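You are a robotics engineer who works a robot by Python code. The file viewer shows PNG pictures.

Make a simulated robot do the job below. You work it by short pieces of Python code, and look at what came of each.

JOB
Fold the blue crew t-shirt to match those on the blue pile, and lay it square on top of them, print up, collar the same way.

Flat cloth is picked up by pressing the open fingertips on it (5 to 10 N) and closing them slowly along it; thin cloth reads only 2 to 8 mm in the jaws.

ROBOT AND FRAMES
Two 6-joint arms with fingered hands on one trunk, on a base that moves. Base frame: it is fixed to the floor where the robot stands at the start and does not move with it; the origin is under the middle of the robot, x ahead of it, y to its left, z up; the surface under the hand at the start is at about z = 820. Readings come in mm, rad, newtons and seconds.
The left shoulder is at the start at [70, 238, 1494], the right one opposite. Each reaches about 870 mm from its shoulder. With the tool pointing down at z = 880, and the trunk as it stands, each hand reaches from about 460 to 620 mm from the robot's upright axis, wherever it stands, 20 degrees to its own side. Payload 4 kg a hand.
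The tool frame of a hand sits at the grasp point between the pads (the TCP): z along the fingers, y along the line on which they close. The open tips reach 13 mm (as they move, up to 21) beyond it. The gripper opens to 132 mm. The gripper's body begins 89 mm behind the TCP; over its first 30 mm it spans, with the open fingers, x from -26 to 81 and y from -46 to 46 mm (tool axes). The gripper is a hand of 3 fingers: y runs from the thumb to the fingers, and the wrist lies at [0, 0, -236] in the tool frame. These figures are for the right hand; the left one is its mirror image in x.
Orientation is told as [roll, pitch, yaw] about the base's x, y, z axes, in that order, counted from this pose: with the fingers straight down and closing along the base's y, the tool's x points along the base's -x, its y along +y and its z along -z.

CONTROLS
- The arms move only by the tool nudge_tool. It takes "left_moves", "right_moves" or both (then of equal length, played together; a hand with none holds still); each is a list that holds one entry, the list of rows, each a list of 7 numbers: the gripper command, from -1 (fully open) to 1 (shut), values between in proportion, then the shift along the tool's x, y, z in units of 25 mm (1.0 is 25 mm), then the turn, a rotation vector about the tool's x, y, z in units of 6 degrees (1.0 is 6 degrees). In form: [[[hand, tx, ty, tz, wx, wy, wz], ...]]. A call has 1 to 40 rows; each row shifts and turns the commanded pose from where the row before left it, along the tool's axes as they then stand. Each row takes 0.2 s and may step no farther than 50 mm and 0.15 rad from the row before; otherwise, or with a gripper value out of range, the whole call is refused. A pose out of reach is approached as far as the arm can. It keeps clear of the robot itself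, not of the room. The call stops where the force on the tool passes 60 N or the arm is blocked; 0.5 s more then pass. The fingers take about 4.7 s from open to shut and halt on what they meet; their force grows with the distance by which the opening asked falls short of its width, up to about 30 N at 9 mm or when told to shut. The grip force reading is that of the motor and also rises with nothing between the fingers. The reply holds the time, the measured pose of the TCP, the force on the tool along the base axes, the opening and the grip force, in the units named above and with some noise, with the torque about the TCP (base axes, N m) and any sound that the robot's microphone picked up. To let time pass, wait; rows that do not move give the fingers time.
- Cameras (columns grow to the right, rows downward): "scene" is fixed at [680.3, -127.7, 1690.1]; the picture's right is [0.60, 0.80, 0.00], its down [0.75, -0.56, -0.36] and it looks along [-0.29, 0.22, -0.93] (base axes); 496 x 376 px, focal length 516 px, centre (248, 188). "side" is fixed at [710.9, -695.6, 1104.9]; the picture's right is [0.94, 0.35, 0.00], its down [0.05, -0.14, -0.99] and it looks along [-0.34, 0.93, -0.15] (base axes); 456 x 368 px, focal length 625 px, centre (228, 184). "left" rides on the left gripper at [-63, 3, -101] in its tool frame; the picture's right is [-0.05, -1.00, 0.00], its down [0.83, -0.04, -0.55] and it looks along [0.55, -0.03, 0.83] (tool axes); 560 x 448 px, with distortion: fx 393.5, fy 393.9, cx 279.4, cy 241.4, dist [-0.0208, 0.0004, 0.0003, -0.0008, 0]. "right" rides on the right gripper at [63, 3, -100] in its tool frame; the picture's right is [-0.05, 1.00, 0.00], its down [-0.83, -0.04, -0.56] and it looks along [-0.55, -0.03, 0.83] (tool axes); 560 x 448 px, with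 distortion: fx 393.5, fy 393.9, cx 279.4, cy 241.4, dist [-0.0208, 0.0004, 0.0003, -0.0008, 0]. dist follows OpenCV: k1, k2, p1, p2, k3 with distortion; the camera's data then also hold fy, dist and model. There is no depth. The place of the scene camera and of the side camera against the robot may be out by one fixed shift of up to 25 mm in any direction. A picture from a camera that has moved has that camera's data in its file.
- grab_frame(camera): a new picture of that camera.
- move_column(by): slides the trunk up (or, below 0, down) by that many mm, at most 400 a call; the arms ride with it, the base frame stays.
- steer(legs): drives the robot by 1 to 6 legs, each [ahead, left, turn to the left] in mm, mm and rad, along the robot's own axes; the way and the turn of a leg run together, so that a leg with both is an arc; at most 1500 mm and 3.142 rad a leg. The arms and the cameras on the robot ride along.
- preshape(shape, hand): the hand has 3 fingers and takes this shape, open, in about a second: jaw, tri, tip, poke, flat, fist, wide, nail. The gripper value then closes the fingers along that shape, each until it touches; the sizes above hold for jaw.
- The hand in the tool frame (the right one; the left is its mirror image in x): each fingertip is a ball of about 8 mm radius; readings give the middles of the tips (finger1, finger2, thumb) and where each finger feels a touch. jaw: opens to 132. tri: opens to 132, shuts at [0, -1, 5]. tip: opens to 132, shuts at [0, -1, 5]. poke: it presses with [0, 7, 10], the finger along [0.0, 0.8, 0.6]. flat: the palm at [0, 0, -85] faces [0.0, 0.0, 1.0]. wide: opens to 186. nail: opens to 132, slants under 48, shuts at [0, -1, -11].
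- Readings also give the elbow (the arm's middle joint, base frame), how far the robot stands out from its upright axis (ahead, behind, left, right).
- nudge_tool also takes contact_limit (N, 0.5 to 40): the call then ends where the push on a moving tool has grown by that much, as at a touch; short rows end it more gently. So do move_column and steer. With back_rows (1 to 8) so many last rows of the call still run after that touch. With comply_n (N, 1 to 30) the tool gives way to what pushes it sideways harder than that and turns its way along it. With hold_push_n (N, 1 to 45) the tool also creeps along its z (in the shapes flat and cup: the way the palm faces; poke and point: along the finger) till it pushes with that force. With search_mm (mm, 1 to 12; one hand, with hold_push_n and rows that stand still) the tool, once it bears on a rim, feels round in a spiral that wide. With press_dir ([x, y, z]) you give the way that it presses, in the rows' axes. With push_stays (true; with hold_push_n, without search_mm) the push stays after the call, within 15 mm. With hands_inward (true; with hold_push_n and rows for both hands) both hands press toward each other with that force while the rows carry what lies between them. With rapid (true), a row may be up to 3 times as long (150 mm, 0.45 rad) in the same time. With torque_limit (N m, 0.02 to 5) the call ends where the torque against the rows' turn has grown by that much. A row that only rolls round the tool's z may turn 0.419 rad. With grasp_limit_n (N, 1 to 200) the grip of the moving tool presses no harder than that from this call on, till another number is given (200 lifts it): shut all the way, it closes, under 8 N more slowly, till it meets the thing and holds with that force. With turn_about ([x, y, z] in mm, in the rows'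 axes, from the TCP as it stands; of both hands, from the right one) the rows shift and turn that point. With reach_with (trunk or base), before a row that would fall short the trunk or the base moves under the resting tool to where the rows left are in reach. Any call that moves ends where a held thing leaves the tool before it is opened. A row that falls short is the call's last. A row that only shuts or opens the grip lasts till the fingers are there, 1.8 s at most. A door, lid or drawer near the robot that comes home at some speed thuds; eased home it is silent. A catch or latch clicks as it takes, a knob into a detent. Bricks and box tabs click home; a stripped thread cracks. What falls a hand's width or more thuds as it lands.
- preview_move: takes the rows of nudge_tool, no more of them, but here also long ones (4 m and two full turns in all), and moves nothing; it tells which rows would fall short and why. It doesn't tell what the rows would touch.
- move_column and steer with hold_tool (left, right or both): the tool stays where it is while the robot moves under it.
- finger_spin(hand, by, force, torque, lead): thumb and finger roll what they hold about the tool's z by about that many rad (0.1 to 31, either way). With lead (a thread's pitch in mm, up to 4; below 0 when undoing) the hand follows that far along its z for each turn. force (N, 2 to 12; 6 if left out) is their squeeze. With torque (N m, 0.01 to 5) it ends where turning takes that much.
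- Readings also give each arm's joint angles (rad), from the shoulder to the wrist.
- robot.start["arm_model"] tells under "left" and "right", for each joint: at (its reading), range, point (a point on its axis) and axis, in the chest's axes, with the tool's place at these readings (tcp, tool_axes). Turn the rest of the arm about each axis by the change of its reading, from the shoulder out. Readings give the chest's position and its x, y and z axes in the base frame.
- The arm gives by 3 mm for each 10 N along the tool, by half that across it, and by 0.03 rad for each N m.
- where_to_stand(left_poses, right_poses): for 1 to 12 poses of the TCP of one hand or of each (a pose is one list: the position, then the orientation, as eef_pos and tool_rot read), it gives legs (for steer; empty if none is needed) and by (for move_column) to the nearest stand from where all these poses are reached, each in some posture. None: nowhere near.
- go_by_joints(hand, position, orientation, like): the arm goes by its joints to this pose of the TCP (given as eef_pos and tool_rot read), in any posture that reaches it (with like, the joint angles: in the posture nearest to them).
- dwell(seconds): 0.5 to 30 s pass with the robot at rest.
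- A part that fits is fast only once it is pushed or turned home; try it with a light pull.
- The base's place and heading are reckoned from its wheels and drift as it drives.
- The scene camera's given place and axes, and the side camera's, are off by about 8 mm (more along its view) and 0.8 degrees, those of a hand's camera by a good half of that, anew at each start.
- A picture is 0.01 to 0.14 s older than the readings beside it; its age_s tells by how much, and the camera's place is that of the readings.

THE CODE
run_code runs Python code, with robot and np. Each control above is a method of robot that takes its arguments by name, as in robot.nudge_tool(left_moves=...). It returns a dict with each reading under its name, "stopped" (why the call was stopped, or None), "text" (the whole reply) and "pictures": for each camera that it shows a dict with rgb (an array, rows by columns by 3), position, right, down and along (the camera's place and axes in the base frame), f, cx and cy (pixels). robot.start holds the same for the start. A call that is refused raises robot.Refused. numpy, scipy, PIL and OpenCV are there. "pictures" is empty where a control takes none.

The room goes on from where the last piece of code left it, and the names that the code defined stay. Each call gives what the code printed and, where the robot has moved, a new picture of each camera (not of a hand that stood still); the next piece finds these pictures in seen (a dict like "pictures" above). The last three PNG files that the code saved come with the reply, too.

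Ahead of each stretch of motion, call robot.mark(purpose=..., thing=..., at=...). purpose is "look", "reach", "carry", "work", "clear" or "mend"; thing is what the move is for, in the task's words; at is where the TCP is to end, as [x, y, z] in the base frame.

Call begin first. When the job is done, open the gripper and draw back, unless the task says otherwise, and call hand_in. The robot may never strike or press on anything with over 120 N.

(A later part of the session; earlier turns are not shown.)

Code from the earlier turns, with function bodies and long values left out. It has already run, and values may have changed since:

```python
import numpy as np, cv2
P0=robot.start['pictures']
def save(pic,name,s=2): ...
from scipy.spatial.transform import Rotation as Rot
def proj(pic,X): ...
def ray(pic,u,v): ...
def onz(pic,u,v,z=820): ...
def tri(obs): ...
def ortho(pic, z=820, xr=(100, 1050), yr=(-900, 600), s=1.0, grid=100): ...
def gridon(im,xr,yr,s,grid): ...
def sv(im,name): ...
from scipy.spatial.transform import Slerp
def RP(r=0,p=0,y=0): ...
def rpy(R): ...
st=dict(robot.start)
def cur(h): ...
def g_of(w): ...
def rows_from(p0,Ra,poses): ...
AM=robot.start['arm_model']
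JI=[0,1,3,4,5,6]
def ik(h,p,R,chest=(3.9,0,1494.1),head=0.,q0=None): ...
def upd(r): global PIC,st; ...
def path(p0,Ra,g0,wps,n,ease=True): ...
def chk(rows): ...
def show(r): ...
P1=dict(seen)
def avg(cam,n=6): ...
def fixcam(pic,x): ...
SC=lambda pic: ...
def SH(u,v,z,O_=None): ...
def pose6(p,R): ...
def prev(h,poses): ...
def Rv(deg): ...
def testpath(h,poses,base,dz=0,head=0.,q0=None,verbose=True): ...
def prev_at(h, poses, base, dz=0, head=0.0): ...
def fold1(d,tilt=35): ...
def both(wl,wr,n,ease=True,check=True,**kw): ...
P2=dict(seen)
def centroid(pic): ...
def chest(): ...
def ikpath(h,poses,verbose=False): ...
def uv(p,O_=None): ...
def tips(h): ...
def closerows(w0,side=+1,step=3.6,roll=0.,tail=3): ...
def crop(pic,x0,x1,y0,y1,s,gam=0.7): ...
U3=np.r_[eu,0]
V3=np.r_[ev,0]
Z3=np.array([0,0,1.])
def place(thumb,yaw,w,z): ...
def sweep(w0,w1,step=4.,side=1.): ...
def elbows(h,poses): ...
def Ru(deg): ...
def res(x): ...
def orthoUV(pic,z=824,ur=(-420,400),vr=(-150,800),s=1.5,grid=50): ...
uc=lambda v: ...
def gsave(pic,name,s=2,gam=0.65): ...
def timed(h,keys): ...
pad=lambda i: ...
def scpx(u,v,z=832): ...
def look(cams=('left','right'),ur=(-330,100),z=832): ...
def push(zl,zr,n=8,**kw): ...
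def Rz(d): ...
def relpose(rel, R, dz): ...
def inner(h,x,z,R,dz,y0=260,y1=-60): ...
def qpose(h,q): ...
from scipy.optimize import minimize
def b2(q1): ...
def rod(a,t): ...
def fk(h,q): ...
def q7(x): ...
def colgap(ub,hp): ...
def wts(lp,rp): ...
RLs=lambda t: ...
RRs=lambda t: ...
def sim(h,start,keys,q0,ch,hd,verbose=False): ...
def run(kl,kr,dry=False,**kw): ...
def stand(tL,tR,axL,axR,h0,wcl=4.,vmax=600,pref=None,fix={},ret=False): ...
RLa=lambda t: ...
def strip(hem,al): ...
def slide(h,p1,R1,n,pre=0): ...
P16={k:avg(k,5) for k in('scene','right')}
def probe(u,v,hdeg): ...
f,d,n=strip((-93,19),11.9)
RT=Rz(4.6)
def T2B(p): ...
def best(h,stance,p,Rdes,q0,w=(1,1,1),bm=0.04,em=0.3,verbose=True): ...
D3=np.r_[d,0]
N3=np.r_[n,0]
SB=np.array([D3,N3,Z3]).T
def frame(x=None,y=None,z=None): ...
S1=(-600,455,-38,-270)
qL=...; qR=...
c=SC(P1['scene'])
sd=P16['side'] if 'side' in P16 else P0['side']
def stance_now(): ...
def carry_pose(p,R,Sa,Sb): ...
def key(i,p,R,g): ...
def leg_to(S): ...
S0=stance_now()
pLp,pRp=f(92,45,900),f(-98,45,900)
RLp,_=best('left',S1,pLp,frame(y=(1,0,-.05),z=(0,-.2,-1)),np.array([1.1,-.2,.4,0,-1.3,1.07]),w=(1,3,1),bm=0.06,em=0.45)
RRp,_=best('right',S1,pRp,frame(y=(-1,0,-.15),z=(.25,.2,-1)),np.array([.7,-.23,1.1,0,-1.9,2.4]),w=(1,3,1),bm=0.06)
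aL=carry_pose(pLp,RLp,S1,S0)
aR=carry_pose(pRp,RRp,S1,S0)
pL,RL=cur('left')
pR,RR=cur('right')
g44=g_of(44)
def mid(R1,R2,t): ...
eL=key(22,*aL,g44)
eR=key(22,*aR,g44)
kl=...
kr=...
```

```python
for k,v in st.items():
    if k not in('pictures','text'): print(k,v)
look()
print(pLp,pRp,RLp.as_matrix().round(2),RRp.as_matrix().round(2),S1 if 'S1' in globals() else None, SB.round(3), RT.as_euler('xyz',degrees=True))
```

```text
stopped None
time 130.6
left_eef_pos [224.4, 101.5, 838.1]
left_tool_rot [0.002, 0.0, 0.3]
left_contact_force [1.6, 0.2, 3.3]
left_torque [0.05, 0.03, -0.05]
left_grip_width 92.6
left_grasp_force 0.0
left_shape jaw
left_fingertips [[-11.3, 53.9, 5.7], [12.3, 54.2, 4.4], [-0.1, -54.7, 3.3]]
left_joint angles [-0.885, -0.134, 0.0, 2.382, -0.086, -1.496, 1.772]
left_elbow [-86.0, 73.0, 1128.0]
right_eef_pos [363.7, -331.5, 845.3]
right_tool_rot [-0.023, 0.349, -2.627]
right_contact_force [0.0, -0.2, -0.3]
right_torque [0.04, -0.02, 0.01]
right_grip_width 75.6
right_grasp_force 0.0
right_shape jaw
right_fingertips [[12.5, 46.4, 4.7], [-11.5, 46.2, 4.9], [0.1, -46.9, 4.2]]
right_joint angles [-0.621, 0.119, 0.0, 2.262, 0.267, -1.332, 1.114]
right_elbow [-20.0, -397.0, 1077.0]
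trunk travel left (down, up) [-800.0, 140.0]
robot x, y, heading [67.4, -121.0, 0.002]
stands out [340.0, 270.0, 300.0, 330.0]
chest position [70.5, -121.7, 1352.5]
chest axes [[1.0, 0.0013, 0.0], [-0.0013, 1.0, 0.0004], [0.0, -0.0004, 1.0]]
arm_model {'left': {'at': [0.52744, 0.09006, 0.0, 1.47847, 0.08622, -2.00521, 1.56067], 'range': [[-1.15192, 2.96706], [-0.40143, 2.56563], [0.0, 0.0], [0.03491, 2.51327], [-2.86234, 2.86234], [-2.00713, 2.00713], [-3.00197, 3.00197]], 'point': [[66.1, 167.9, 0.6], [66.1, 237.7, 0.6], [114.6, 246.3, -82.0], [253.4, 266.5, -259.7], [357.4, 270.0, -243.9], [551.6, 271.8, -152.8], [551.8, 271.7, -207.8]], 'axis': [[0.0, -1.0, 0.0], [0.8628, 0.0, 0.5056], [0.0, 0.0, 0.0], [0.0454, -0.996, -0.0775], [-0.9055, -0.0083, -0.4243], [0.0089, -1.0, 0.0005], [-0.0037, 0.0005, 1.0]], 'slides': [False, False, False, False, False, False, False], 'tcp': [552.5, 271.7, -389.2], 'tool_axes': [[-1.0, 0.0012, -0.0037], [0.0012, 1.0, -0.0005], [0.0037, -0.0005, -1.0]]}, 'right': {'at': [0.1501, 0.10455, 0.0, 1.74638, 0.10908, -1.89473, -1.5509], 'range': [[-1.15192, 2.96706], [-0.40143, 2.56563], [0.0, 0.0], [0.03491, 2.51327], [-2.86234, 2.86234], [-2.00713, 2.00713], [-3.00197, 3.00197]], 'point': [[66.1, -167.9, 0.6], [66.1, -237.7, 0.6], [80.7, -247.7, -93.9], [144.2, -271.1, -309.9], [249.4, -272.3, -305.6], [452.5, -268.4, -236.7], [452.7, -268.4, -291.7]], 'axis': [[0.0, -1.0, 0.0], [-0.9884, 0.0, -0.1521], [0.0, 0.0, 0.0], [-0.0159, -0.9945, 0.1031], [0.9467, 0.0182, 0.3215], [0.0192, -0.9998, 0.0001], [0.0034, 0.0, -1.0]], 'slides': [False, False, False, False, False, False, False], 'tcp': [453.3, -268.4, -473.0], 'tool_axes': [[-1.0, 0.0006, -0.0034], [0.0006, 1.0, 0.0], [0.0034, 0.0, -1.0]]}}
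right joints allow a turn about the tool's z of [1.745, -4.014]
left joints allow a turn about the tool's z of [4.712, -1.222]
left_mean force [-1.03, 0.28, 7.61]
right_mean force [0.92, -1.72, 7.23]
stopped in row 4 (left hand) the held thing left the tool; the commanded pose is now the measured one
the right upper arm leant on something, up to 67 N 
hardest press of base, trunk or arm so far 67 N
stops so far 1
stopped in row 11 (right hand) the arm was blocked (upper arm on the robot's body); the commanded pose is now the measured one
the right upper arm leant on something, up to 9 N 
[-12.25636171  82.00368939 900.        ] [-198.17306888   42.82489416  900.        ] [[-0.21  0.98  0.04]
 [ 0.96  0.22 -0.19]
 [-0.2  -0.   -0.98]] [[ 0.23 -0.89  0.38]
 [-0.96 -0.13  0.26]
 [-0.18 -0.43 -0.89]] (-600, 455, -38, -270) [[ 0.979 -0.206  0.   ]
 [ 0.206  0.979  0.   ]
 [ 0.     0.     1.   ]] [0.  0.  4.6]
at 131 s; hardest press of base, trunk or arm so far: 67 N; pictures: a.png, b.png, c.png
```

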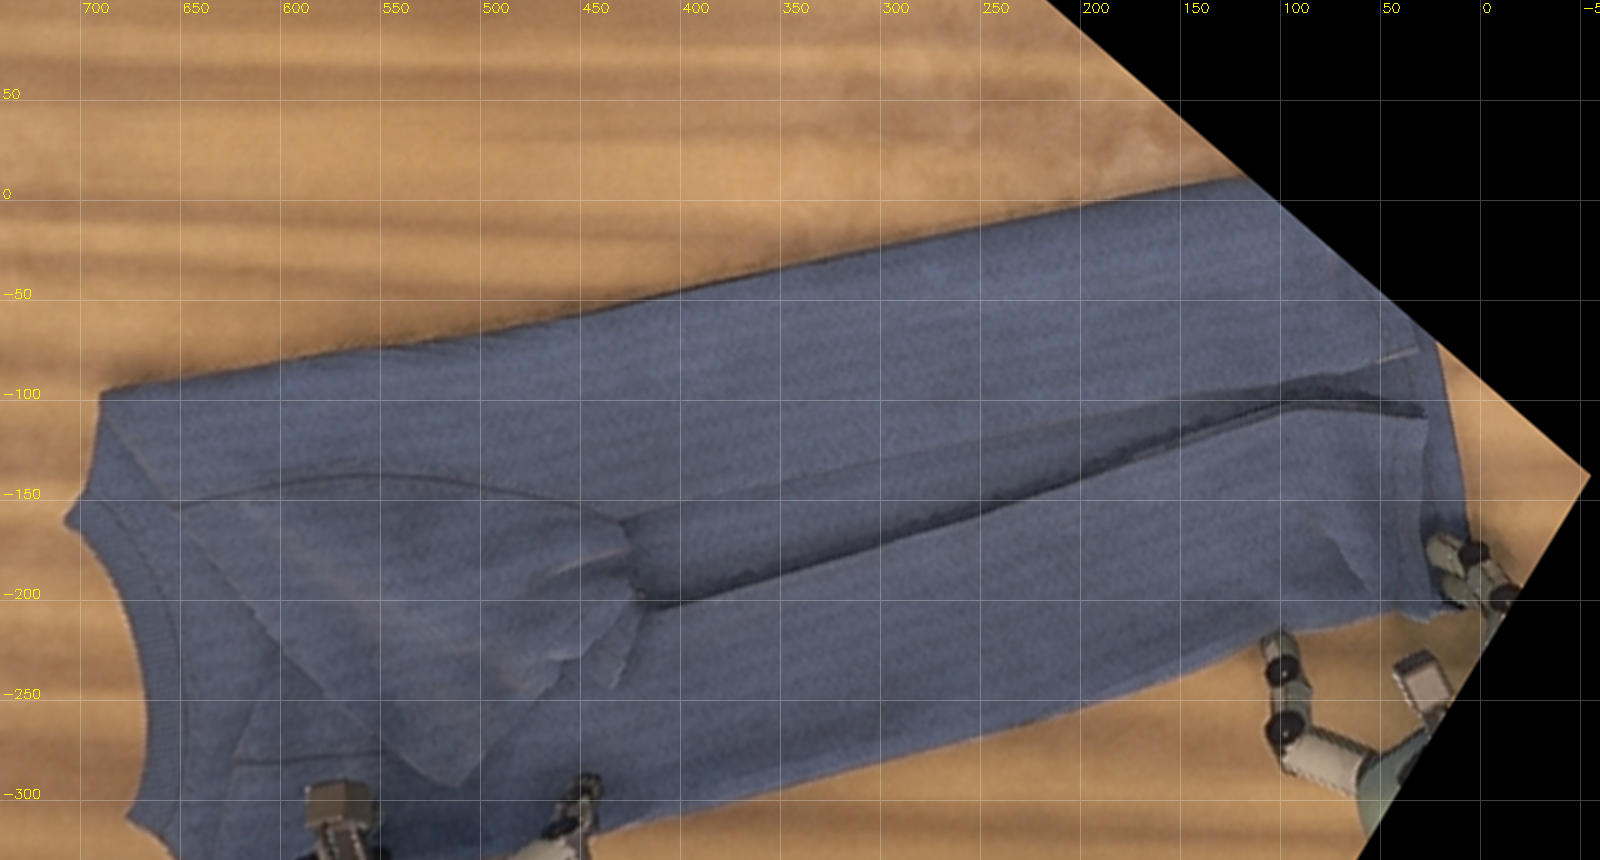

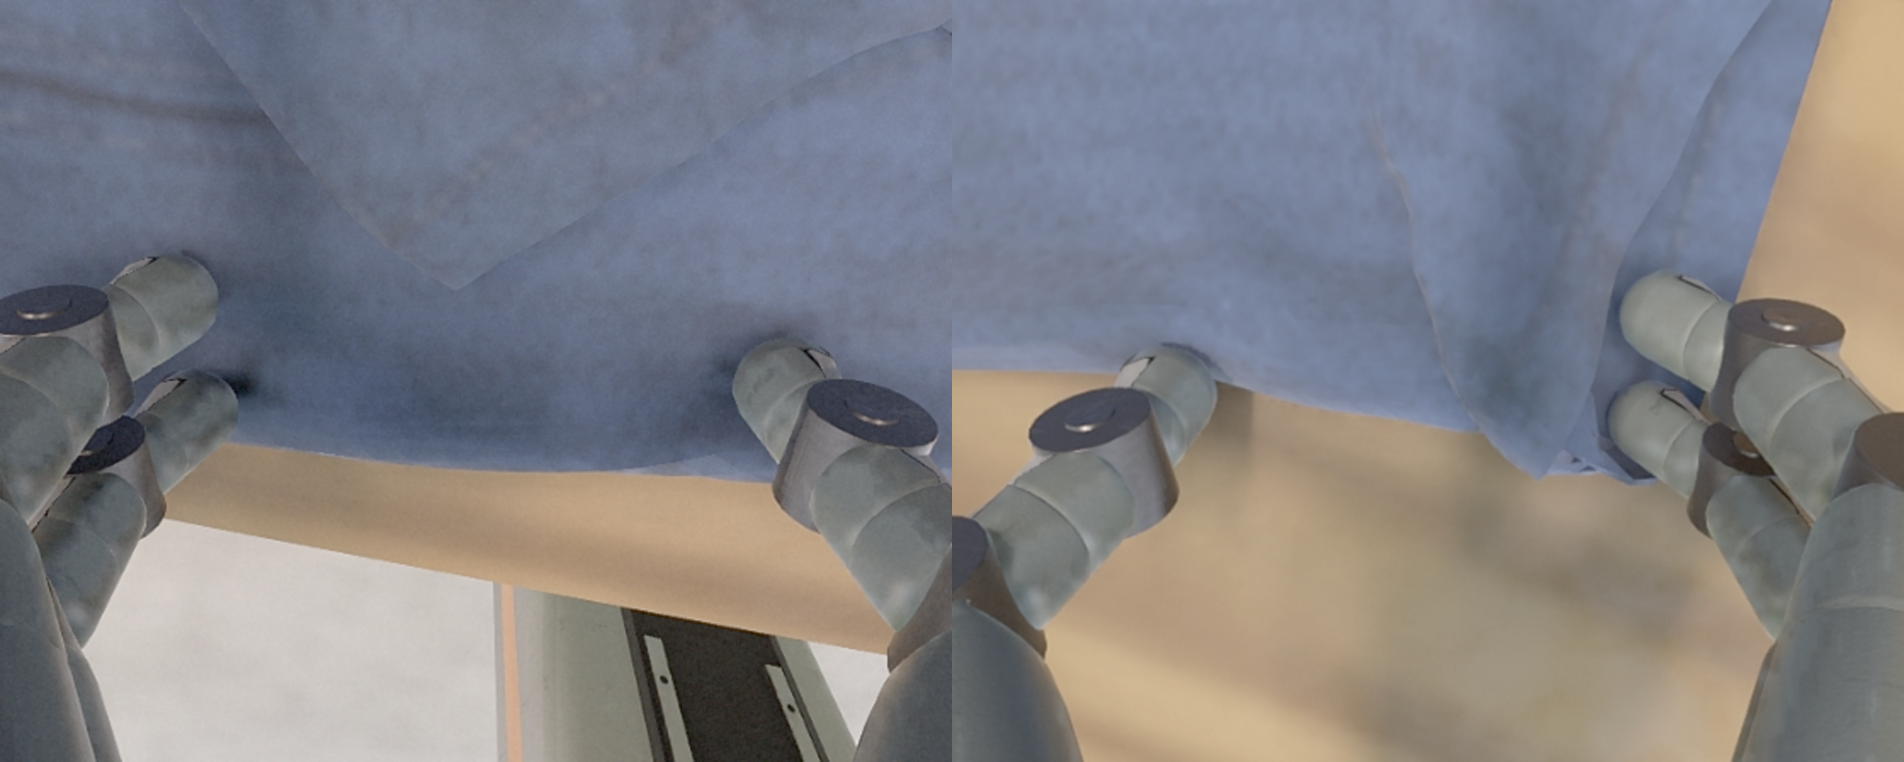

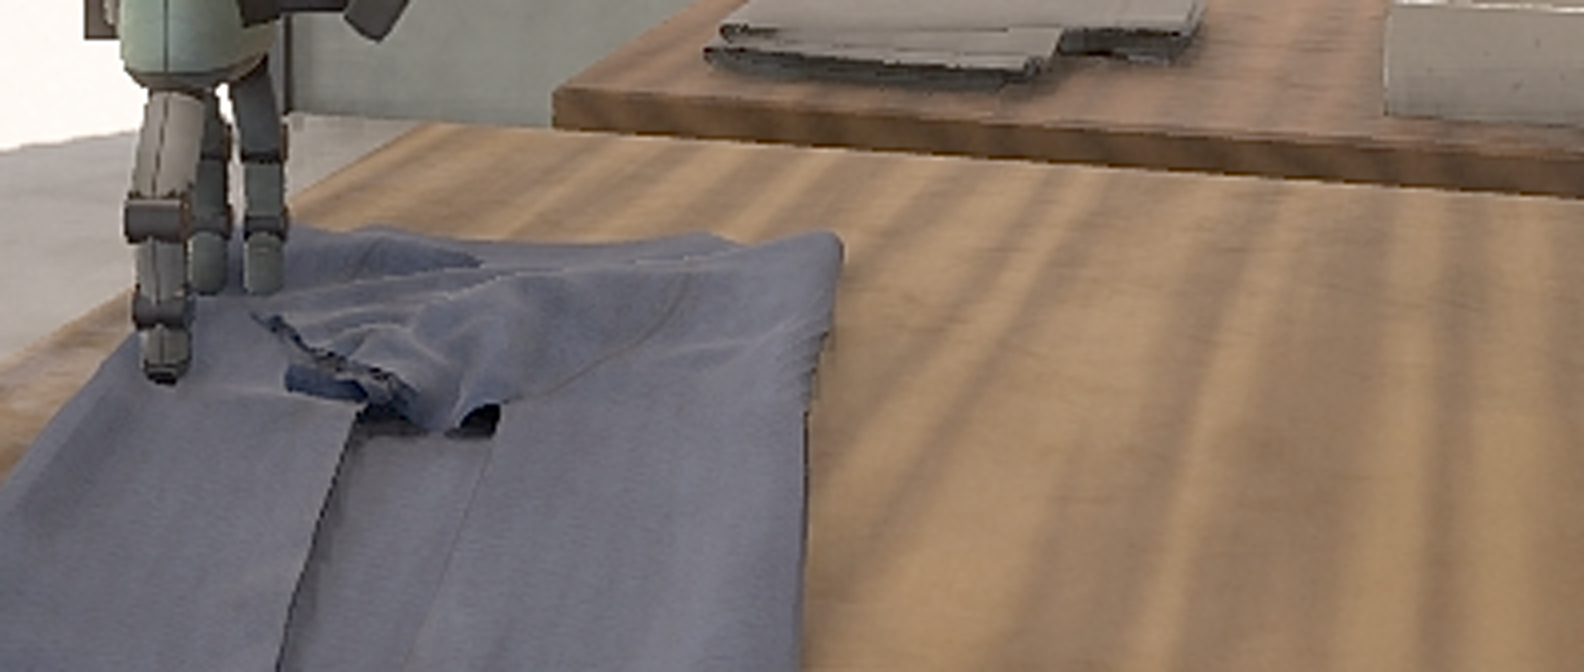

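```python
kl[2]=(14,np.array([590.,105.,975.]),kl[2][2],kl[2][3])
run(kl,kr,dry=True)
print(leg_to(S1), stance_now())
```

```text
left err 0.0 limit margin 0.05 @ 4 body margin -0.04 @ 2 elbow z 1031.0
right err 0.0 limit margin 0.07 @ 21 body margin 0.06 @ 22 elbow z 1032.0
[-174.13359941580842, 106.87111291440712, -0.5849399701661061] (np.float64(-478.17385132862023), np.float64(294.6080234138586), np.float64(-4.485408440973835), -141.5)
at 131 s; hardest press of base, trunk or arm so far: 67 N; pictures: scene, side
```

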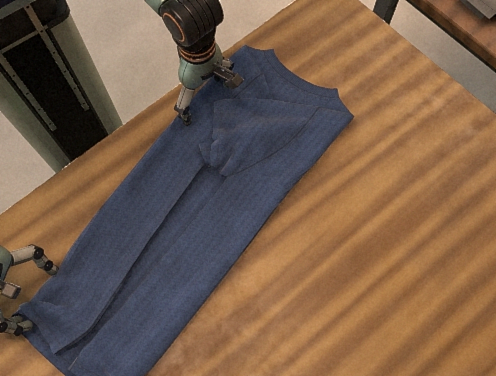

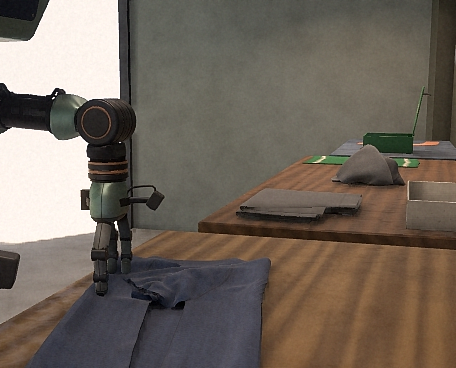

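```python
robot.mark(purpose='reach',thing='hem corners of the blue t-shirt',at=[float(a) for a in T2B(f(92,45,838))])
run(kl,kr)
r=upd(robot.steer(legs=[leg_to(S1)]));show(r)
print(stance_now())
r=upd(robot.move_column(by=float(S1[3]-stance_now()[3])));show(r)
print(stance_now())
for h in('left','right'):
    p,R=cur(h);print(h,uv(p).round(1),p[2],st[h+'_joint angles'],st[h+'_elbow'])
P=look()
```

```text
left err 0.0 limit margin 0.05 @ 4 body margin -0.04 @ 2 elbow z 1031.0
right err 0.0 limit margin 0.07 @ 21 body margin 0.06 @ 22 elbow z 1032.0
stopped: None t 136.4
left [759.7, -51.0, 1027.5] [ -0.5 -11.2 -39.4] F [-0.3, 0.2, 0.1] w 43.9 gf 0.1
right [637.5, -196.0, 1028.0] [-25.6 -10.5 141.7] F [0.2, 0.2, -0.8] w 44.4 gf 0.0
stopped: None t 139.1
left [559.0, -274.6, 1027.4] [ -0.5 -11.2 -71. ] F [-0.2, 0.3, 0.3] w 43.9 gf 0.1
right [379.2, -333.3, 1027.6] [-25.6 -10.5 110.1] F [0.2, 0.1, -0.5] w 44.4 gf 0.1
(np.float64(-599.2735713788817), np.float64(455.3378209118593), np.float64(-36.227270291221444), -141.5)
stopped: None t 141.2
left [558.0, -274.7, 900.0] [ -0.5 -11.3 -71. ] F [0.0, 0.3, 0.3] w 43.9 gf 0.2
right [378.6, -333.0, 900.0] [-25.7 -10.5 110.1] F [0.2, 0.0, -0.7] w 44.4 gf 0.0
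(np.float64(-599.173893491036), np.float64(455.32980101942644), np.float64(-36.227270291221444), -270.5)
left [ -1.5 102.1] 900.0 [0.983, -0.253, 0.0, 0.852, -0.04, -1.676, 1.073] [311.0, -19.0, 1077.0]
right [-185.    58.3] 900.0 [0.51, -0.178, 0.0, 1.642, 0.312, -1.951, 2.501] [54.0, -257.0, 963.0]
at 141 s; hardest press of base, trunk or arm so far: 67 N; pictures: scene, right, left, side, a.png, b.png, c.png
```

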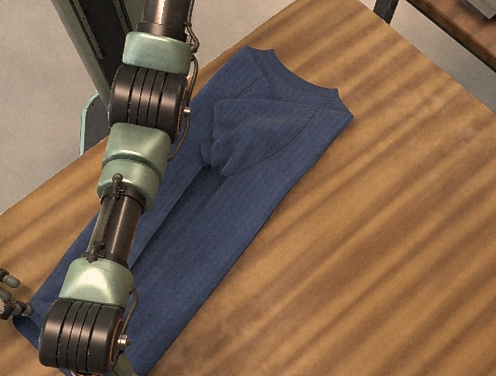

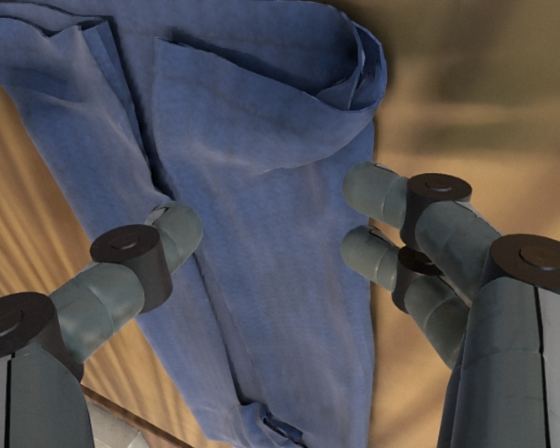

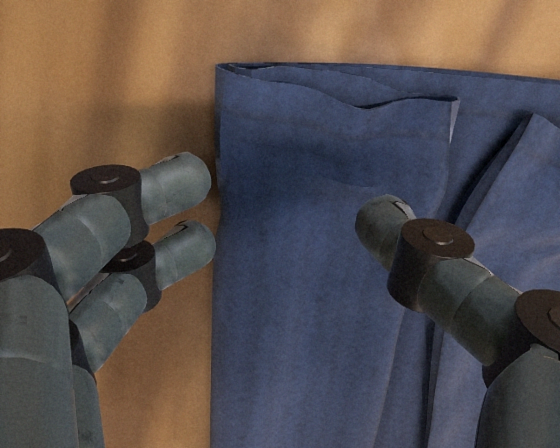

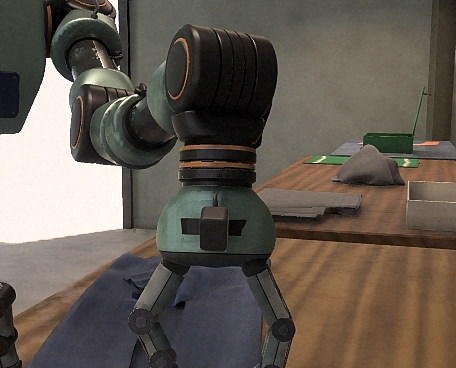

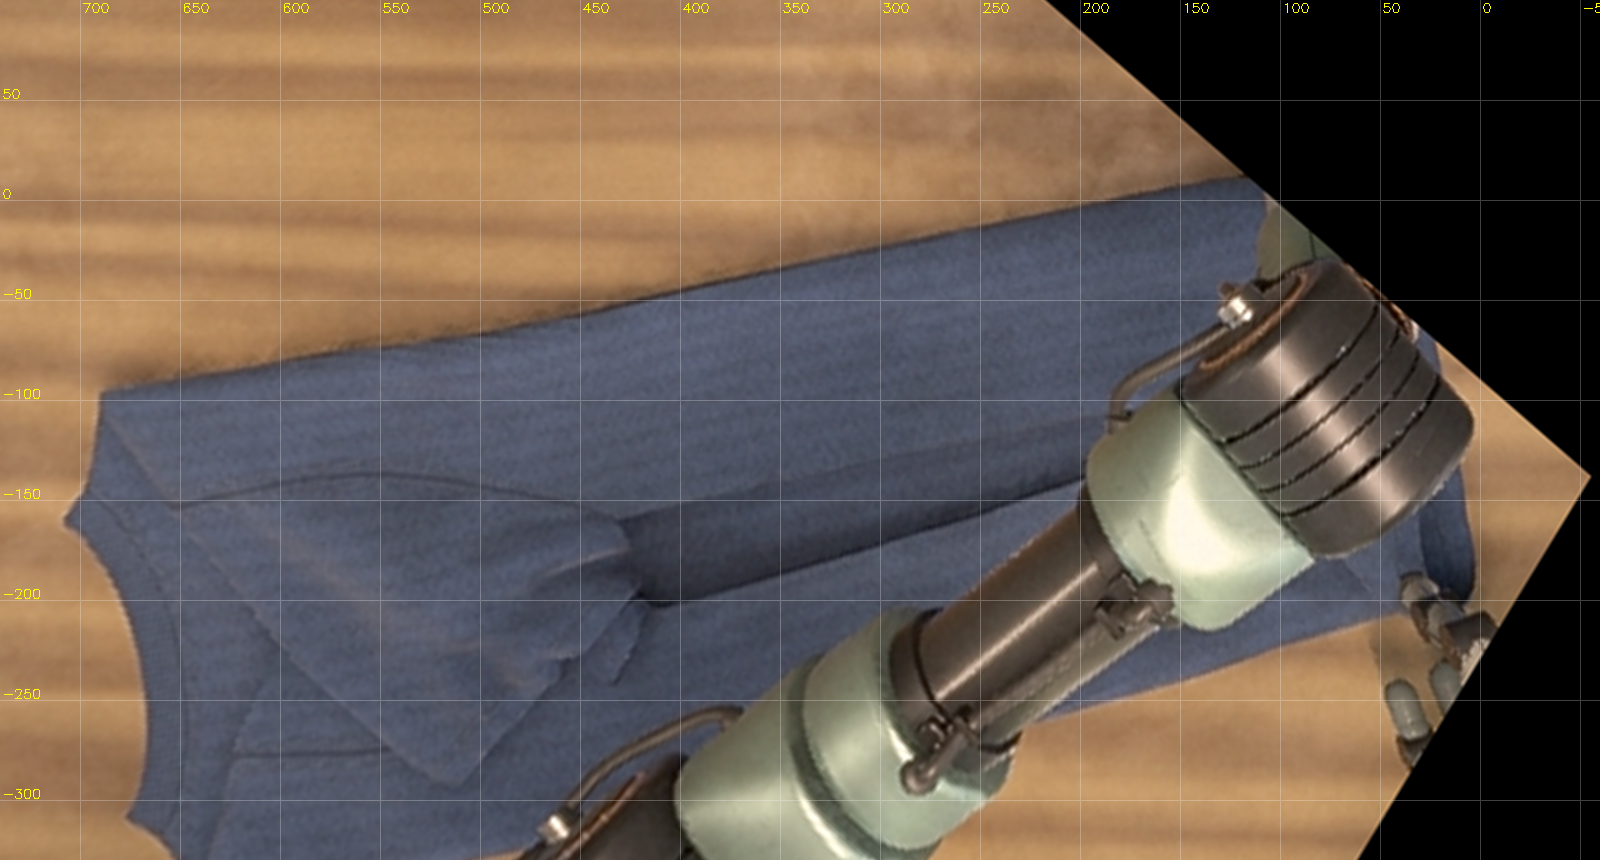

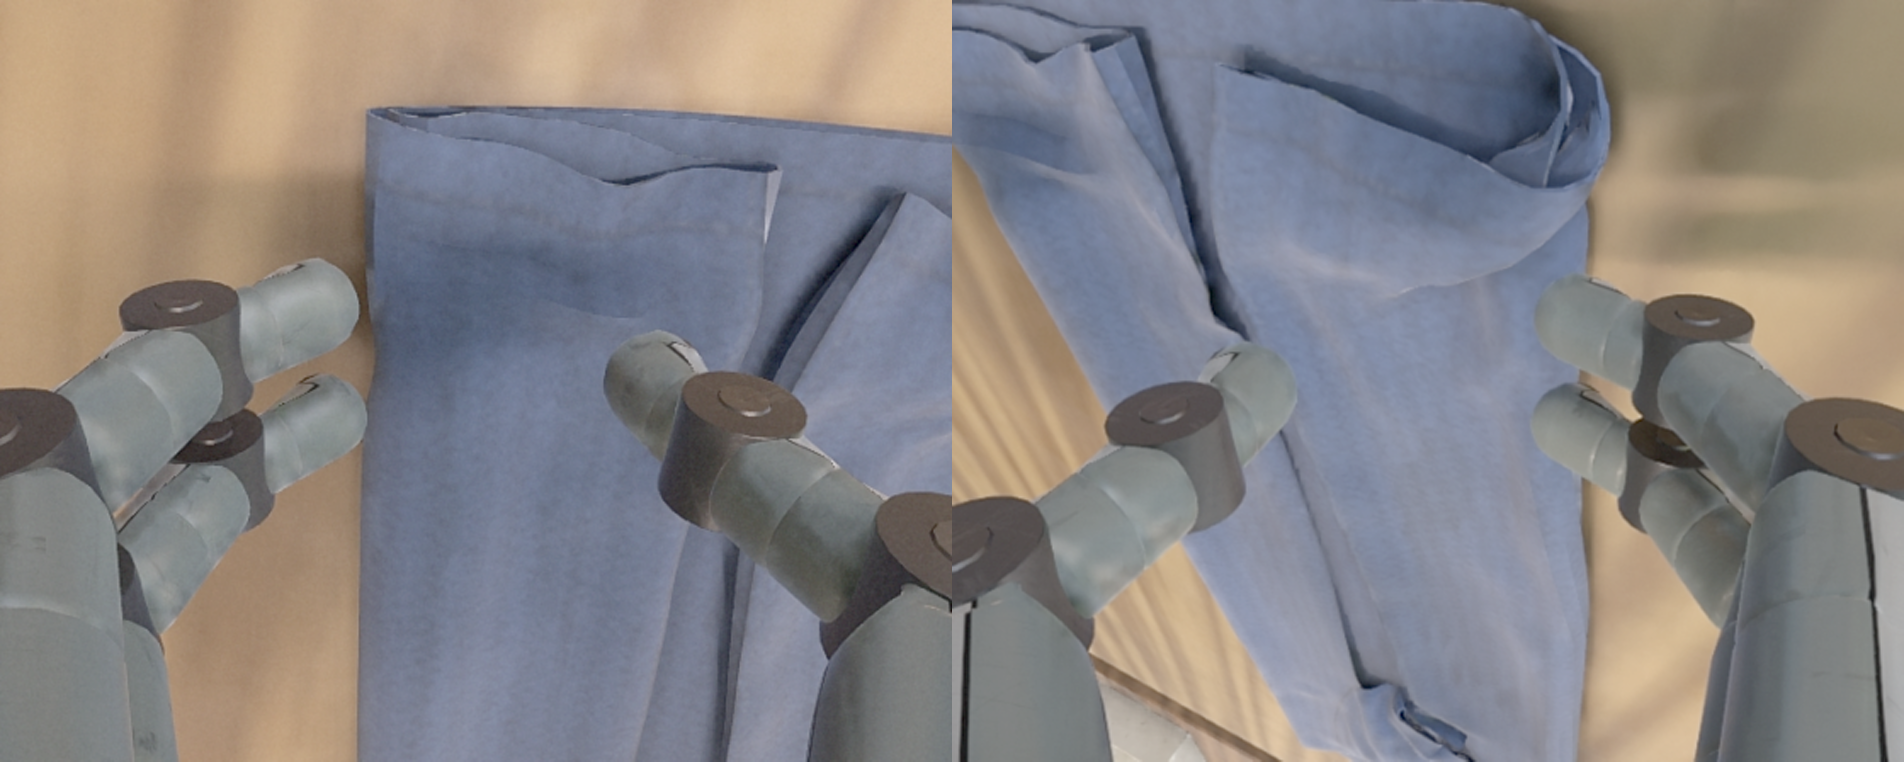

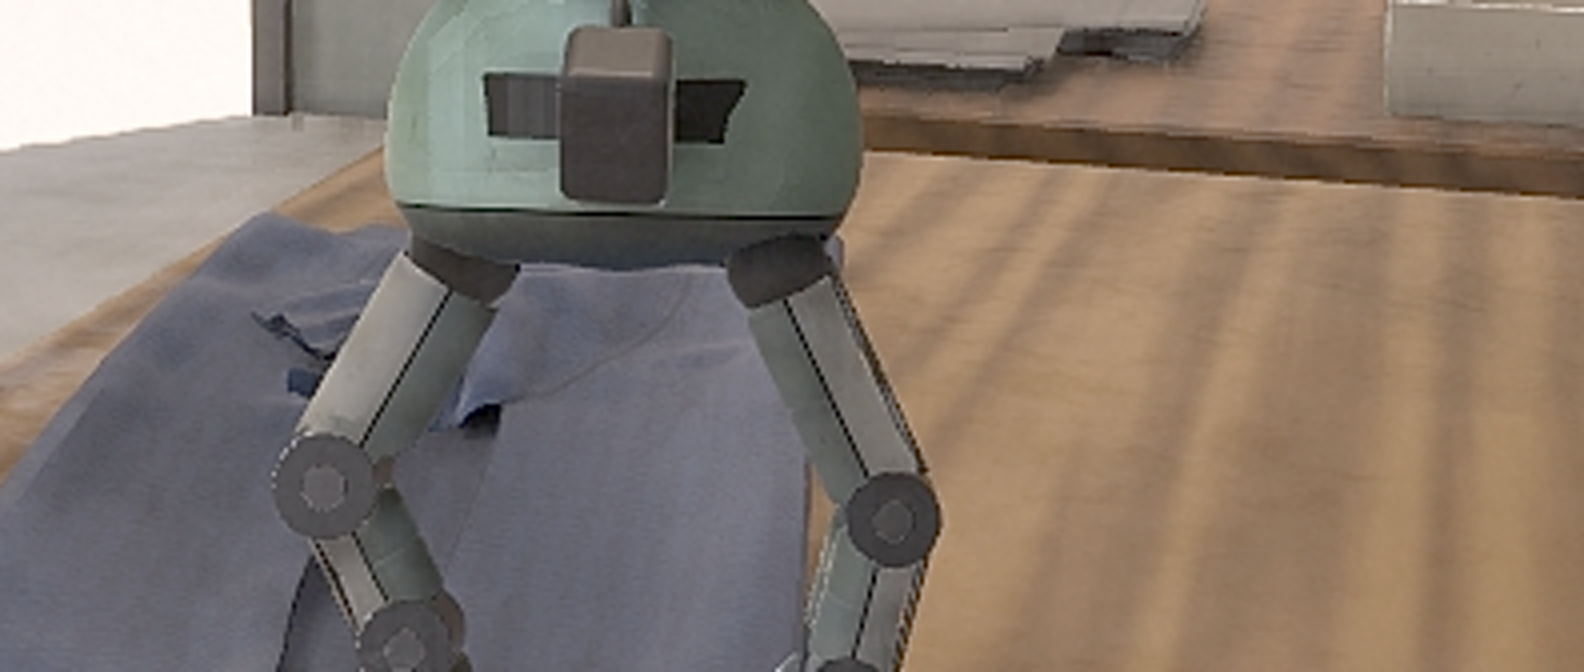

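```python
def orthoST(pic,z,sr,tr,s=3,grid=20,ff=None):
    ff=ff or f
    o=T2B(ff(0,0,0));es=T2B(ff(1,0,0))-o;et=T2B(ff(0,1,0))-o
    ss=np.arange(sr[1],sr[0],-1/s);ts=np.arange(tr[1],tr[0],-1/s);T_,S_=np.meshgrid(ts,ss)
    X=o+S_[...,None]*es+T_[...,None]*et;X[...,2]=z
    p=proj(pic,X);u=p[...,0].astype(np.float32);v=p[...,1].astype(np.float32)
    dd=X-pic['position'];u[(dd@pic['along'])/np.linalg.norm(dd,axis=-1)<0.55]=-100
    im=cv2.remap((255*(pic['rgb']/255.)**0.7).astype(np.uint8),u,v,cv2.INTER_CUBIC)
    return gridon(im,sr,tr,s,grid) if grid else im
def st_of(pb,ff=None):
    ff=ff or f
    o=T2B(ff(0,0,0));es=T2B(ff(1,0,0))-o;et=T2B(ff(0,1,0))-o
    pb=np.array(pb,float);return np.array([(pb-o)@es,(pb-o)@et,pb[2]])
a=orthoST(P['left'],830,(-160,160),(-40,160));b=orthoST(P['right'],830,(-160,160),(-40,160));c=orthoST(SC(P['scene']),830,(-160,160),(-40,160))
sv(np.hstack([a,b,c]),'a.png')
for h in('left','right'):
    print(h,st_of(cur(h)[0]).round(1),[st_of(x).round(1) for x in tips(h)], st_of(P[h]['position']).round())
# flap corners seen by both hand cameras
for nm,l,r_ in(('far flap corner',(457,99),(105,21)),('near flap corner',(532,114),(156,38))):
    X,e=tri([(P['left'],*l),(P['right'],*r_)]);print(nm,st_of(X).round(1),np.round(e,1))
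sv(crop(P['right'],130,420,0,220,5,.6),'b.png')
sv(crop(P['scene'],0,120,260,376,8,.6),'c.png')
```

```text
left [106.7  62.4 900. ] [array([137.8,  51. , 897.3]), array([134.7,  74.2, 892.6]), array([ 76.3,  61. , 896.4])] [ 113.   21. 1011.]
right [-81.9  57.5 900. ] [array([-106.6,   47.2,  880.4]), array([-108.5,   71. ,  884.8]), array([-52.5,  57.6, 909.8])] [-125.  -23.  977.]
far flap corner [ 32.3  22.9 833.4] [1.8 1.8]
near flap corner [4.000e-01 2.610e+01 8.387e+02] [2.3 2.3]
at 141 s; hardest press of base, trunk or arm so far: 67 N; pictures: a.png, b.png, c.png
```

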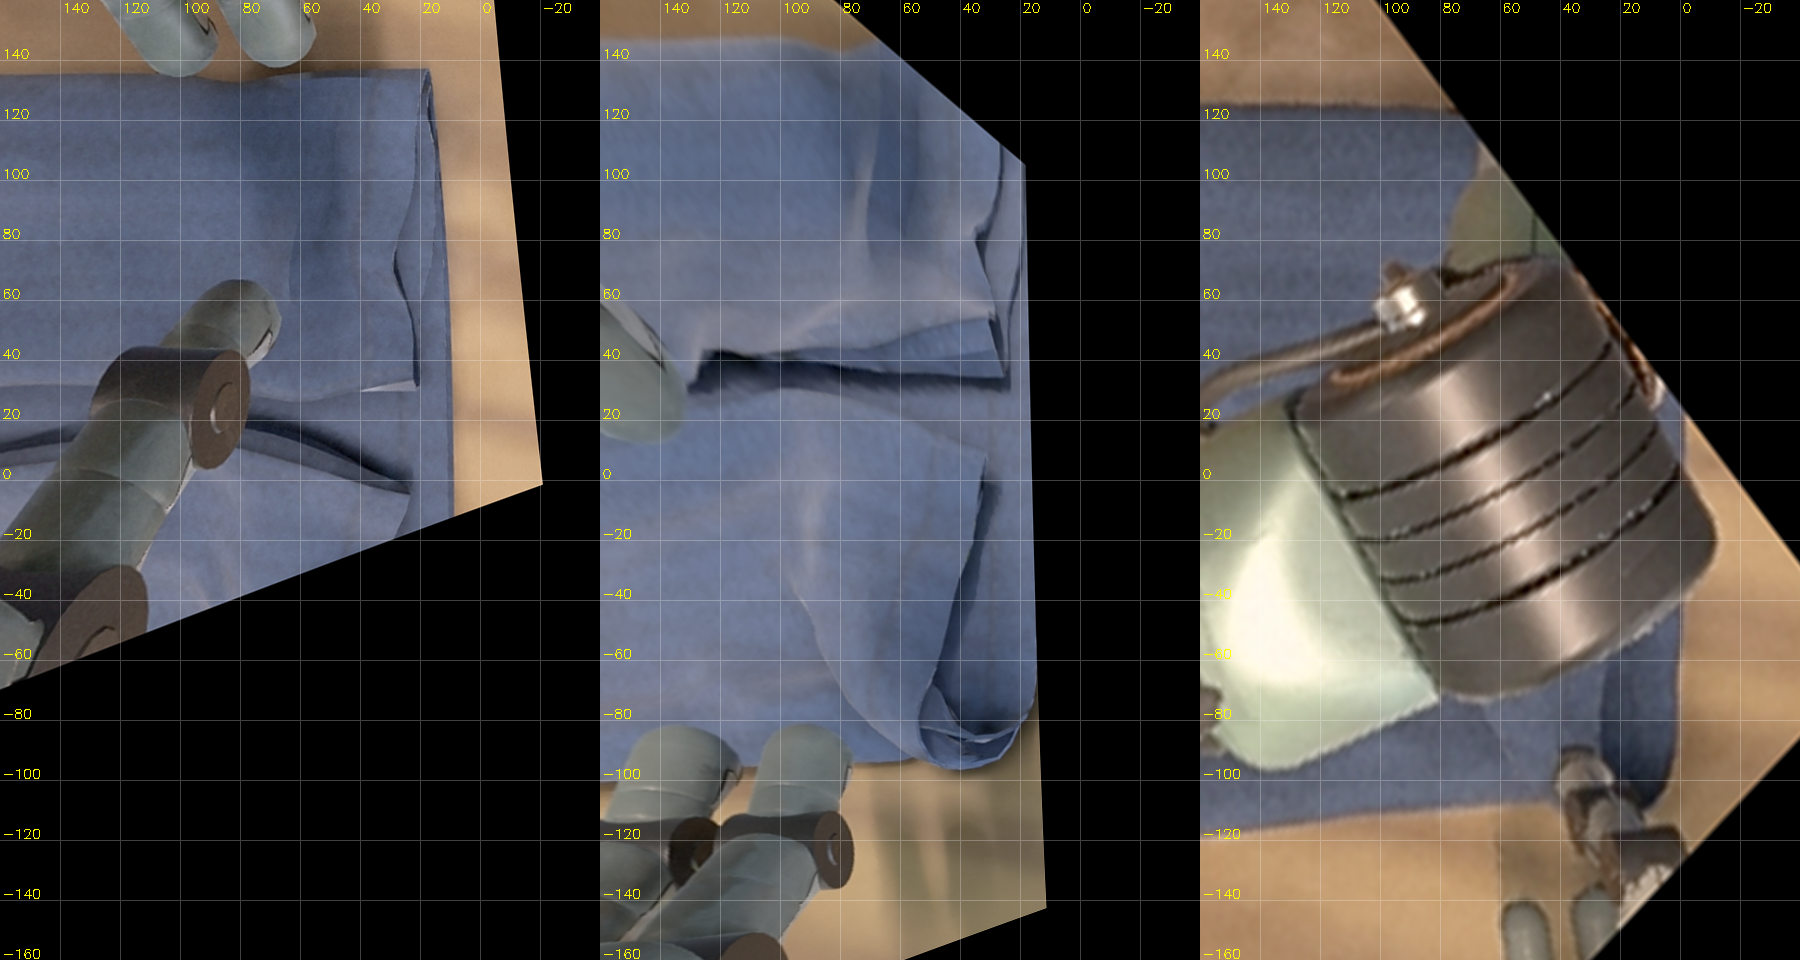

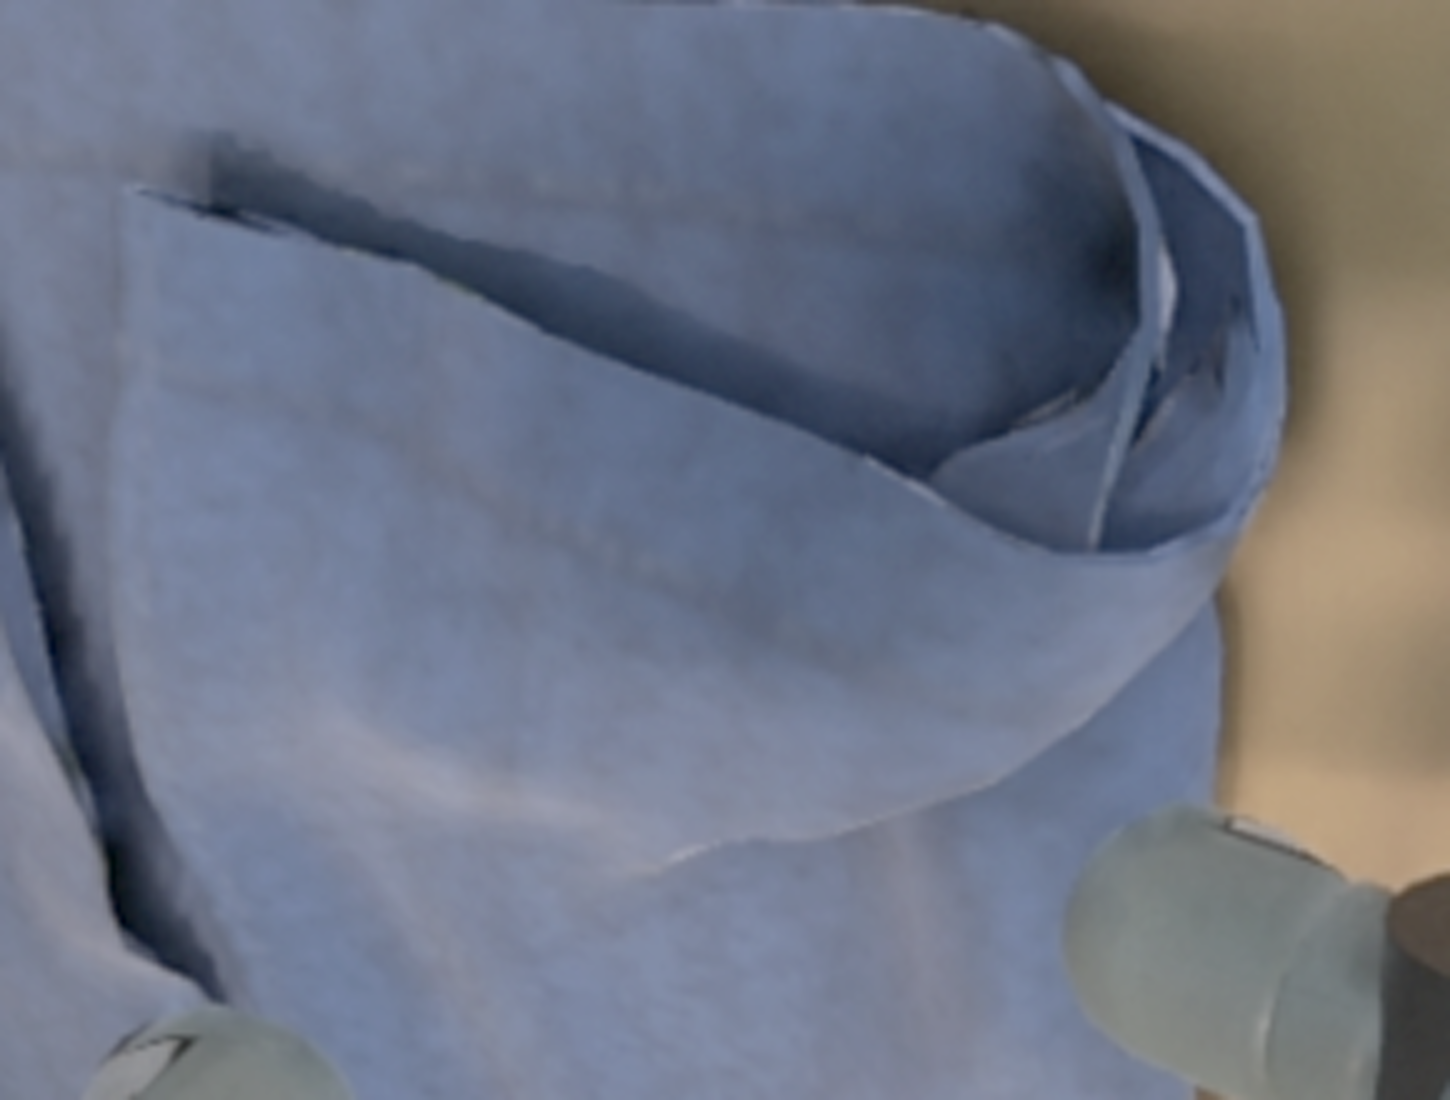

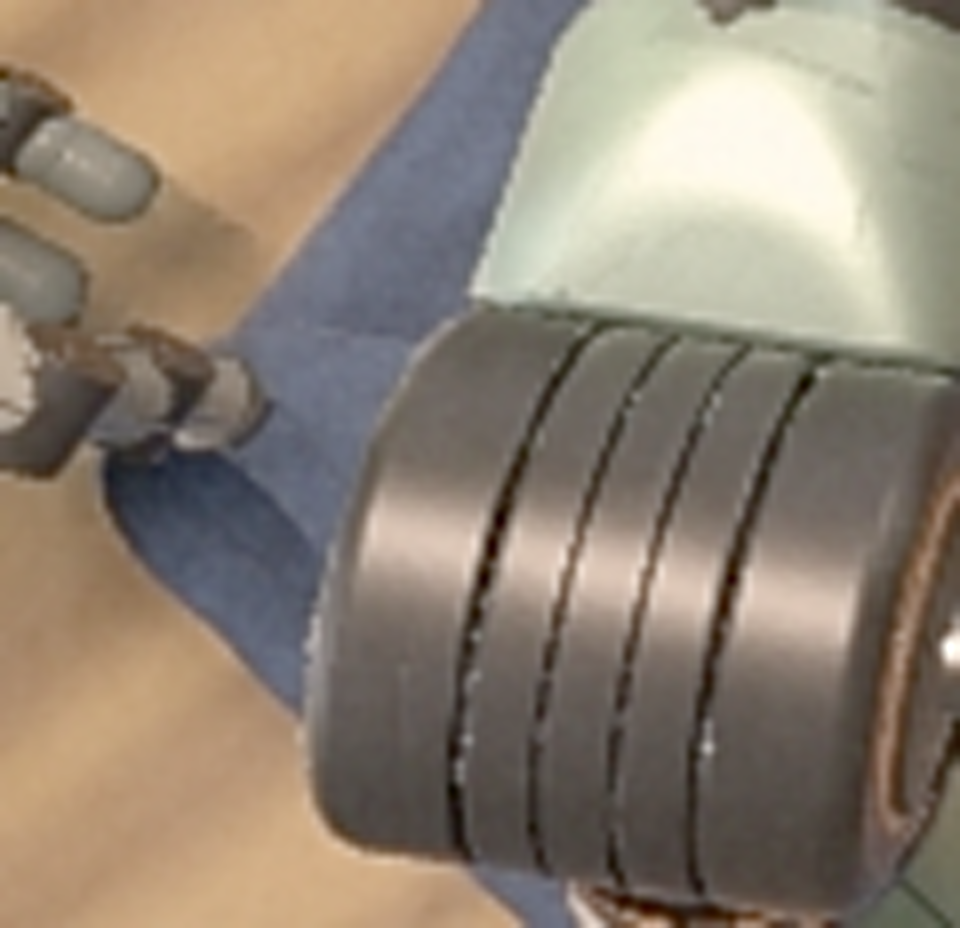

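```python
DRF=dict(a=0.,t=np.zeros(2))   # told(uv) = Rot(a)*true(uv)+t
def rot2(a): return np.array([[np.cos(a),-np.sin(a)],[np.sin(a),np.cos(a)]])
def set_drift(adeg,c_true,c_told):
    global RT
    DRF['a']=np.radians(adeg);DRF['t']=np.array(c_told,float)-rot2(DRF['a'])@np.array(c_true,float);RT=Rz(4.6+adeg)
def T2B(p):
    q=rot2(DRF['a'])@np.array(p[:2],float)+DRF['t'];return SH(q[0],q[1],p[2])
def B2T(p):
    return np.r_[rot2(-DRF['a'])@(uv(np.array(p,float))-DRF['t']),p[2]]
def stance_now():
    x,y,h=st['robot x, y, heading'];a=B2T([x,y,0]);return (float(a[0]),float(a[1]),float(np.degrees(h-DRF['a'])-4.6),st['chest position'][2]-1494)
def HC(pic):
    o=dict(pic);o['position']=SH(*B2T(pic['position']));Z=Rz(-np.degrees(DRF['a']))
    for k in('right','down','along'):o[k]=Z.apply(pic[k])
    return o
def curT(h):
    p,R=cur(h);return B2T(p),RT.inv()*R
def orthoST(pic,z,sr,tr,s=3,grid=20,ff=None):
    ff=ff or f
    o=SH(*ff(0,0,0));es=SH(*ff(1,0,0))-o;et=SH(*ff(0,1,0))-o
    ss=np.arange(sr[1],sr[0],-1/s);ts=np.arange(tr[1],tr[0],-1/s);T_,S_=np.meshgrid(ts,ss)
    X=o+S_[...,None]*es+T_[...,None]*et;X[...,2]=z
    p=proj(pic,X);u=p[...,0].astype(np.float32);v=p[...,1].astype(np.float32)
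    dd=X-pic['position'];u[(dd@pic['along'])/np.linalg.norm(dd,axis=-1)<0.55]=-100
    im=cv2.remap((255*(pic['rgb']/255.)**0.7).astype(np.uint8),u,v,cv2.INTER_CUBIC)
    return gridon(im,sr,tr,s,grid) if grid else im
def stT(pt): return np.r_[(SB.T@(np.array(pt,float)-f(0,0,0)))[:2],pt[2]]
def stB(pb): return stT(B2T(pb))
def stW(pw): return stT(np.r_[uv(np.array(pw)),pw[2]])
set_drift(1.4,(-599.2,455.3),(-599.2,455.3))
print(stance_now())
a=orthoST(HC(P['left']),830,(-200,200),(-40,740),s=1.5,grid=50);b=orthoST(HC(P['right']),830,(-200,200),(-40,740),s=1.5,grid=50);c=orthoST(SC(P['scene']),830,(-200,200),(-40,740),s=1.5,grid=50)
sv(np.vstack([a,b,c]),'a.png')
S=stance_now()
for dz in(-270,-300,-320):
  for sL,sR in((99,-84),):
    S_=S[:3]+(dz,)
    RL,qL=best('left',S_,f(sL,45,836),frame(y=(1,0,0),z=(0,0,-1)),[1.15,-.21,.33,.05,-1.34,1.06],w=(1,6,1))
    RR,qR=best('right',S_,f(sR,45,836),frame(y=(-1,0,0),z=(0,0,-1)),[.64,-.22,1.27,.08,-1.94,2.42],w=(1,6,1))
```

```text
(-599.17317318028, 455.3291542846396, -37.62727029122145, -270.5)
left True [ -5.  83. 836.] off 8 x [ 0.    0.99 -0.13] y [1.   0.   0.02] z [ 0.02 -0.13 -0.99] q [ 1.14 -0.25  0.33 -0.06 -1.36  1.09]
right True [-184.   46.  836.] off 14 x [ 0.   -0.97 -0.24] y [-1.    0.01 -0.06] z [ 0.06  0.24 -0.97] q [ 0.73 -0.24  1.08  0.05 -1.94  2.47]
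left True [ -5.  83. 836.] off 6 x [ 0.    0.99 -0.1 ] y [1.   0.   0.01] z [ 0.01 -0.1  -0.99] q [ 1.2  -0.25  0.33 -0.06 -1.44  1.1 ]
right True [-184.   46.  836.] off 20 x [ 0.01 -0.98 -0.22] y [-0.96  0.05 -0.27] z [ 0.27  0.21 -0.94] q [ 0.61 -0.21  1.38  0.19 -1.94  2.49]
left True [ -5.  83. 836.] off 5 x [ 0.    1.   -0.09] y [1.   0.   0.01] z [ 0.01 -0.09 -1.  ] q [ 1.23 -0.25  0.33 -0.06 -1.49  1.1 ]
right True [-184.   46.  836.] off 24 x [ 0.01 -0.98 -0.2 ] y [-0.94  0.06 -0.35] z [ 0.35  0.19 -0.92] q [ 0.57 -0.2   1.49  0.24 -1.94  2.5 ]
at 141 s; hardest press of base, trunk or arm so far: 67 N; pictures: a.png
```

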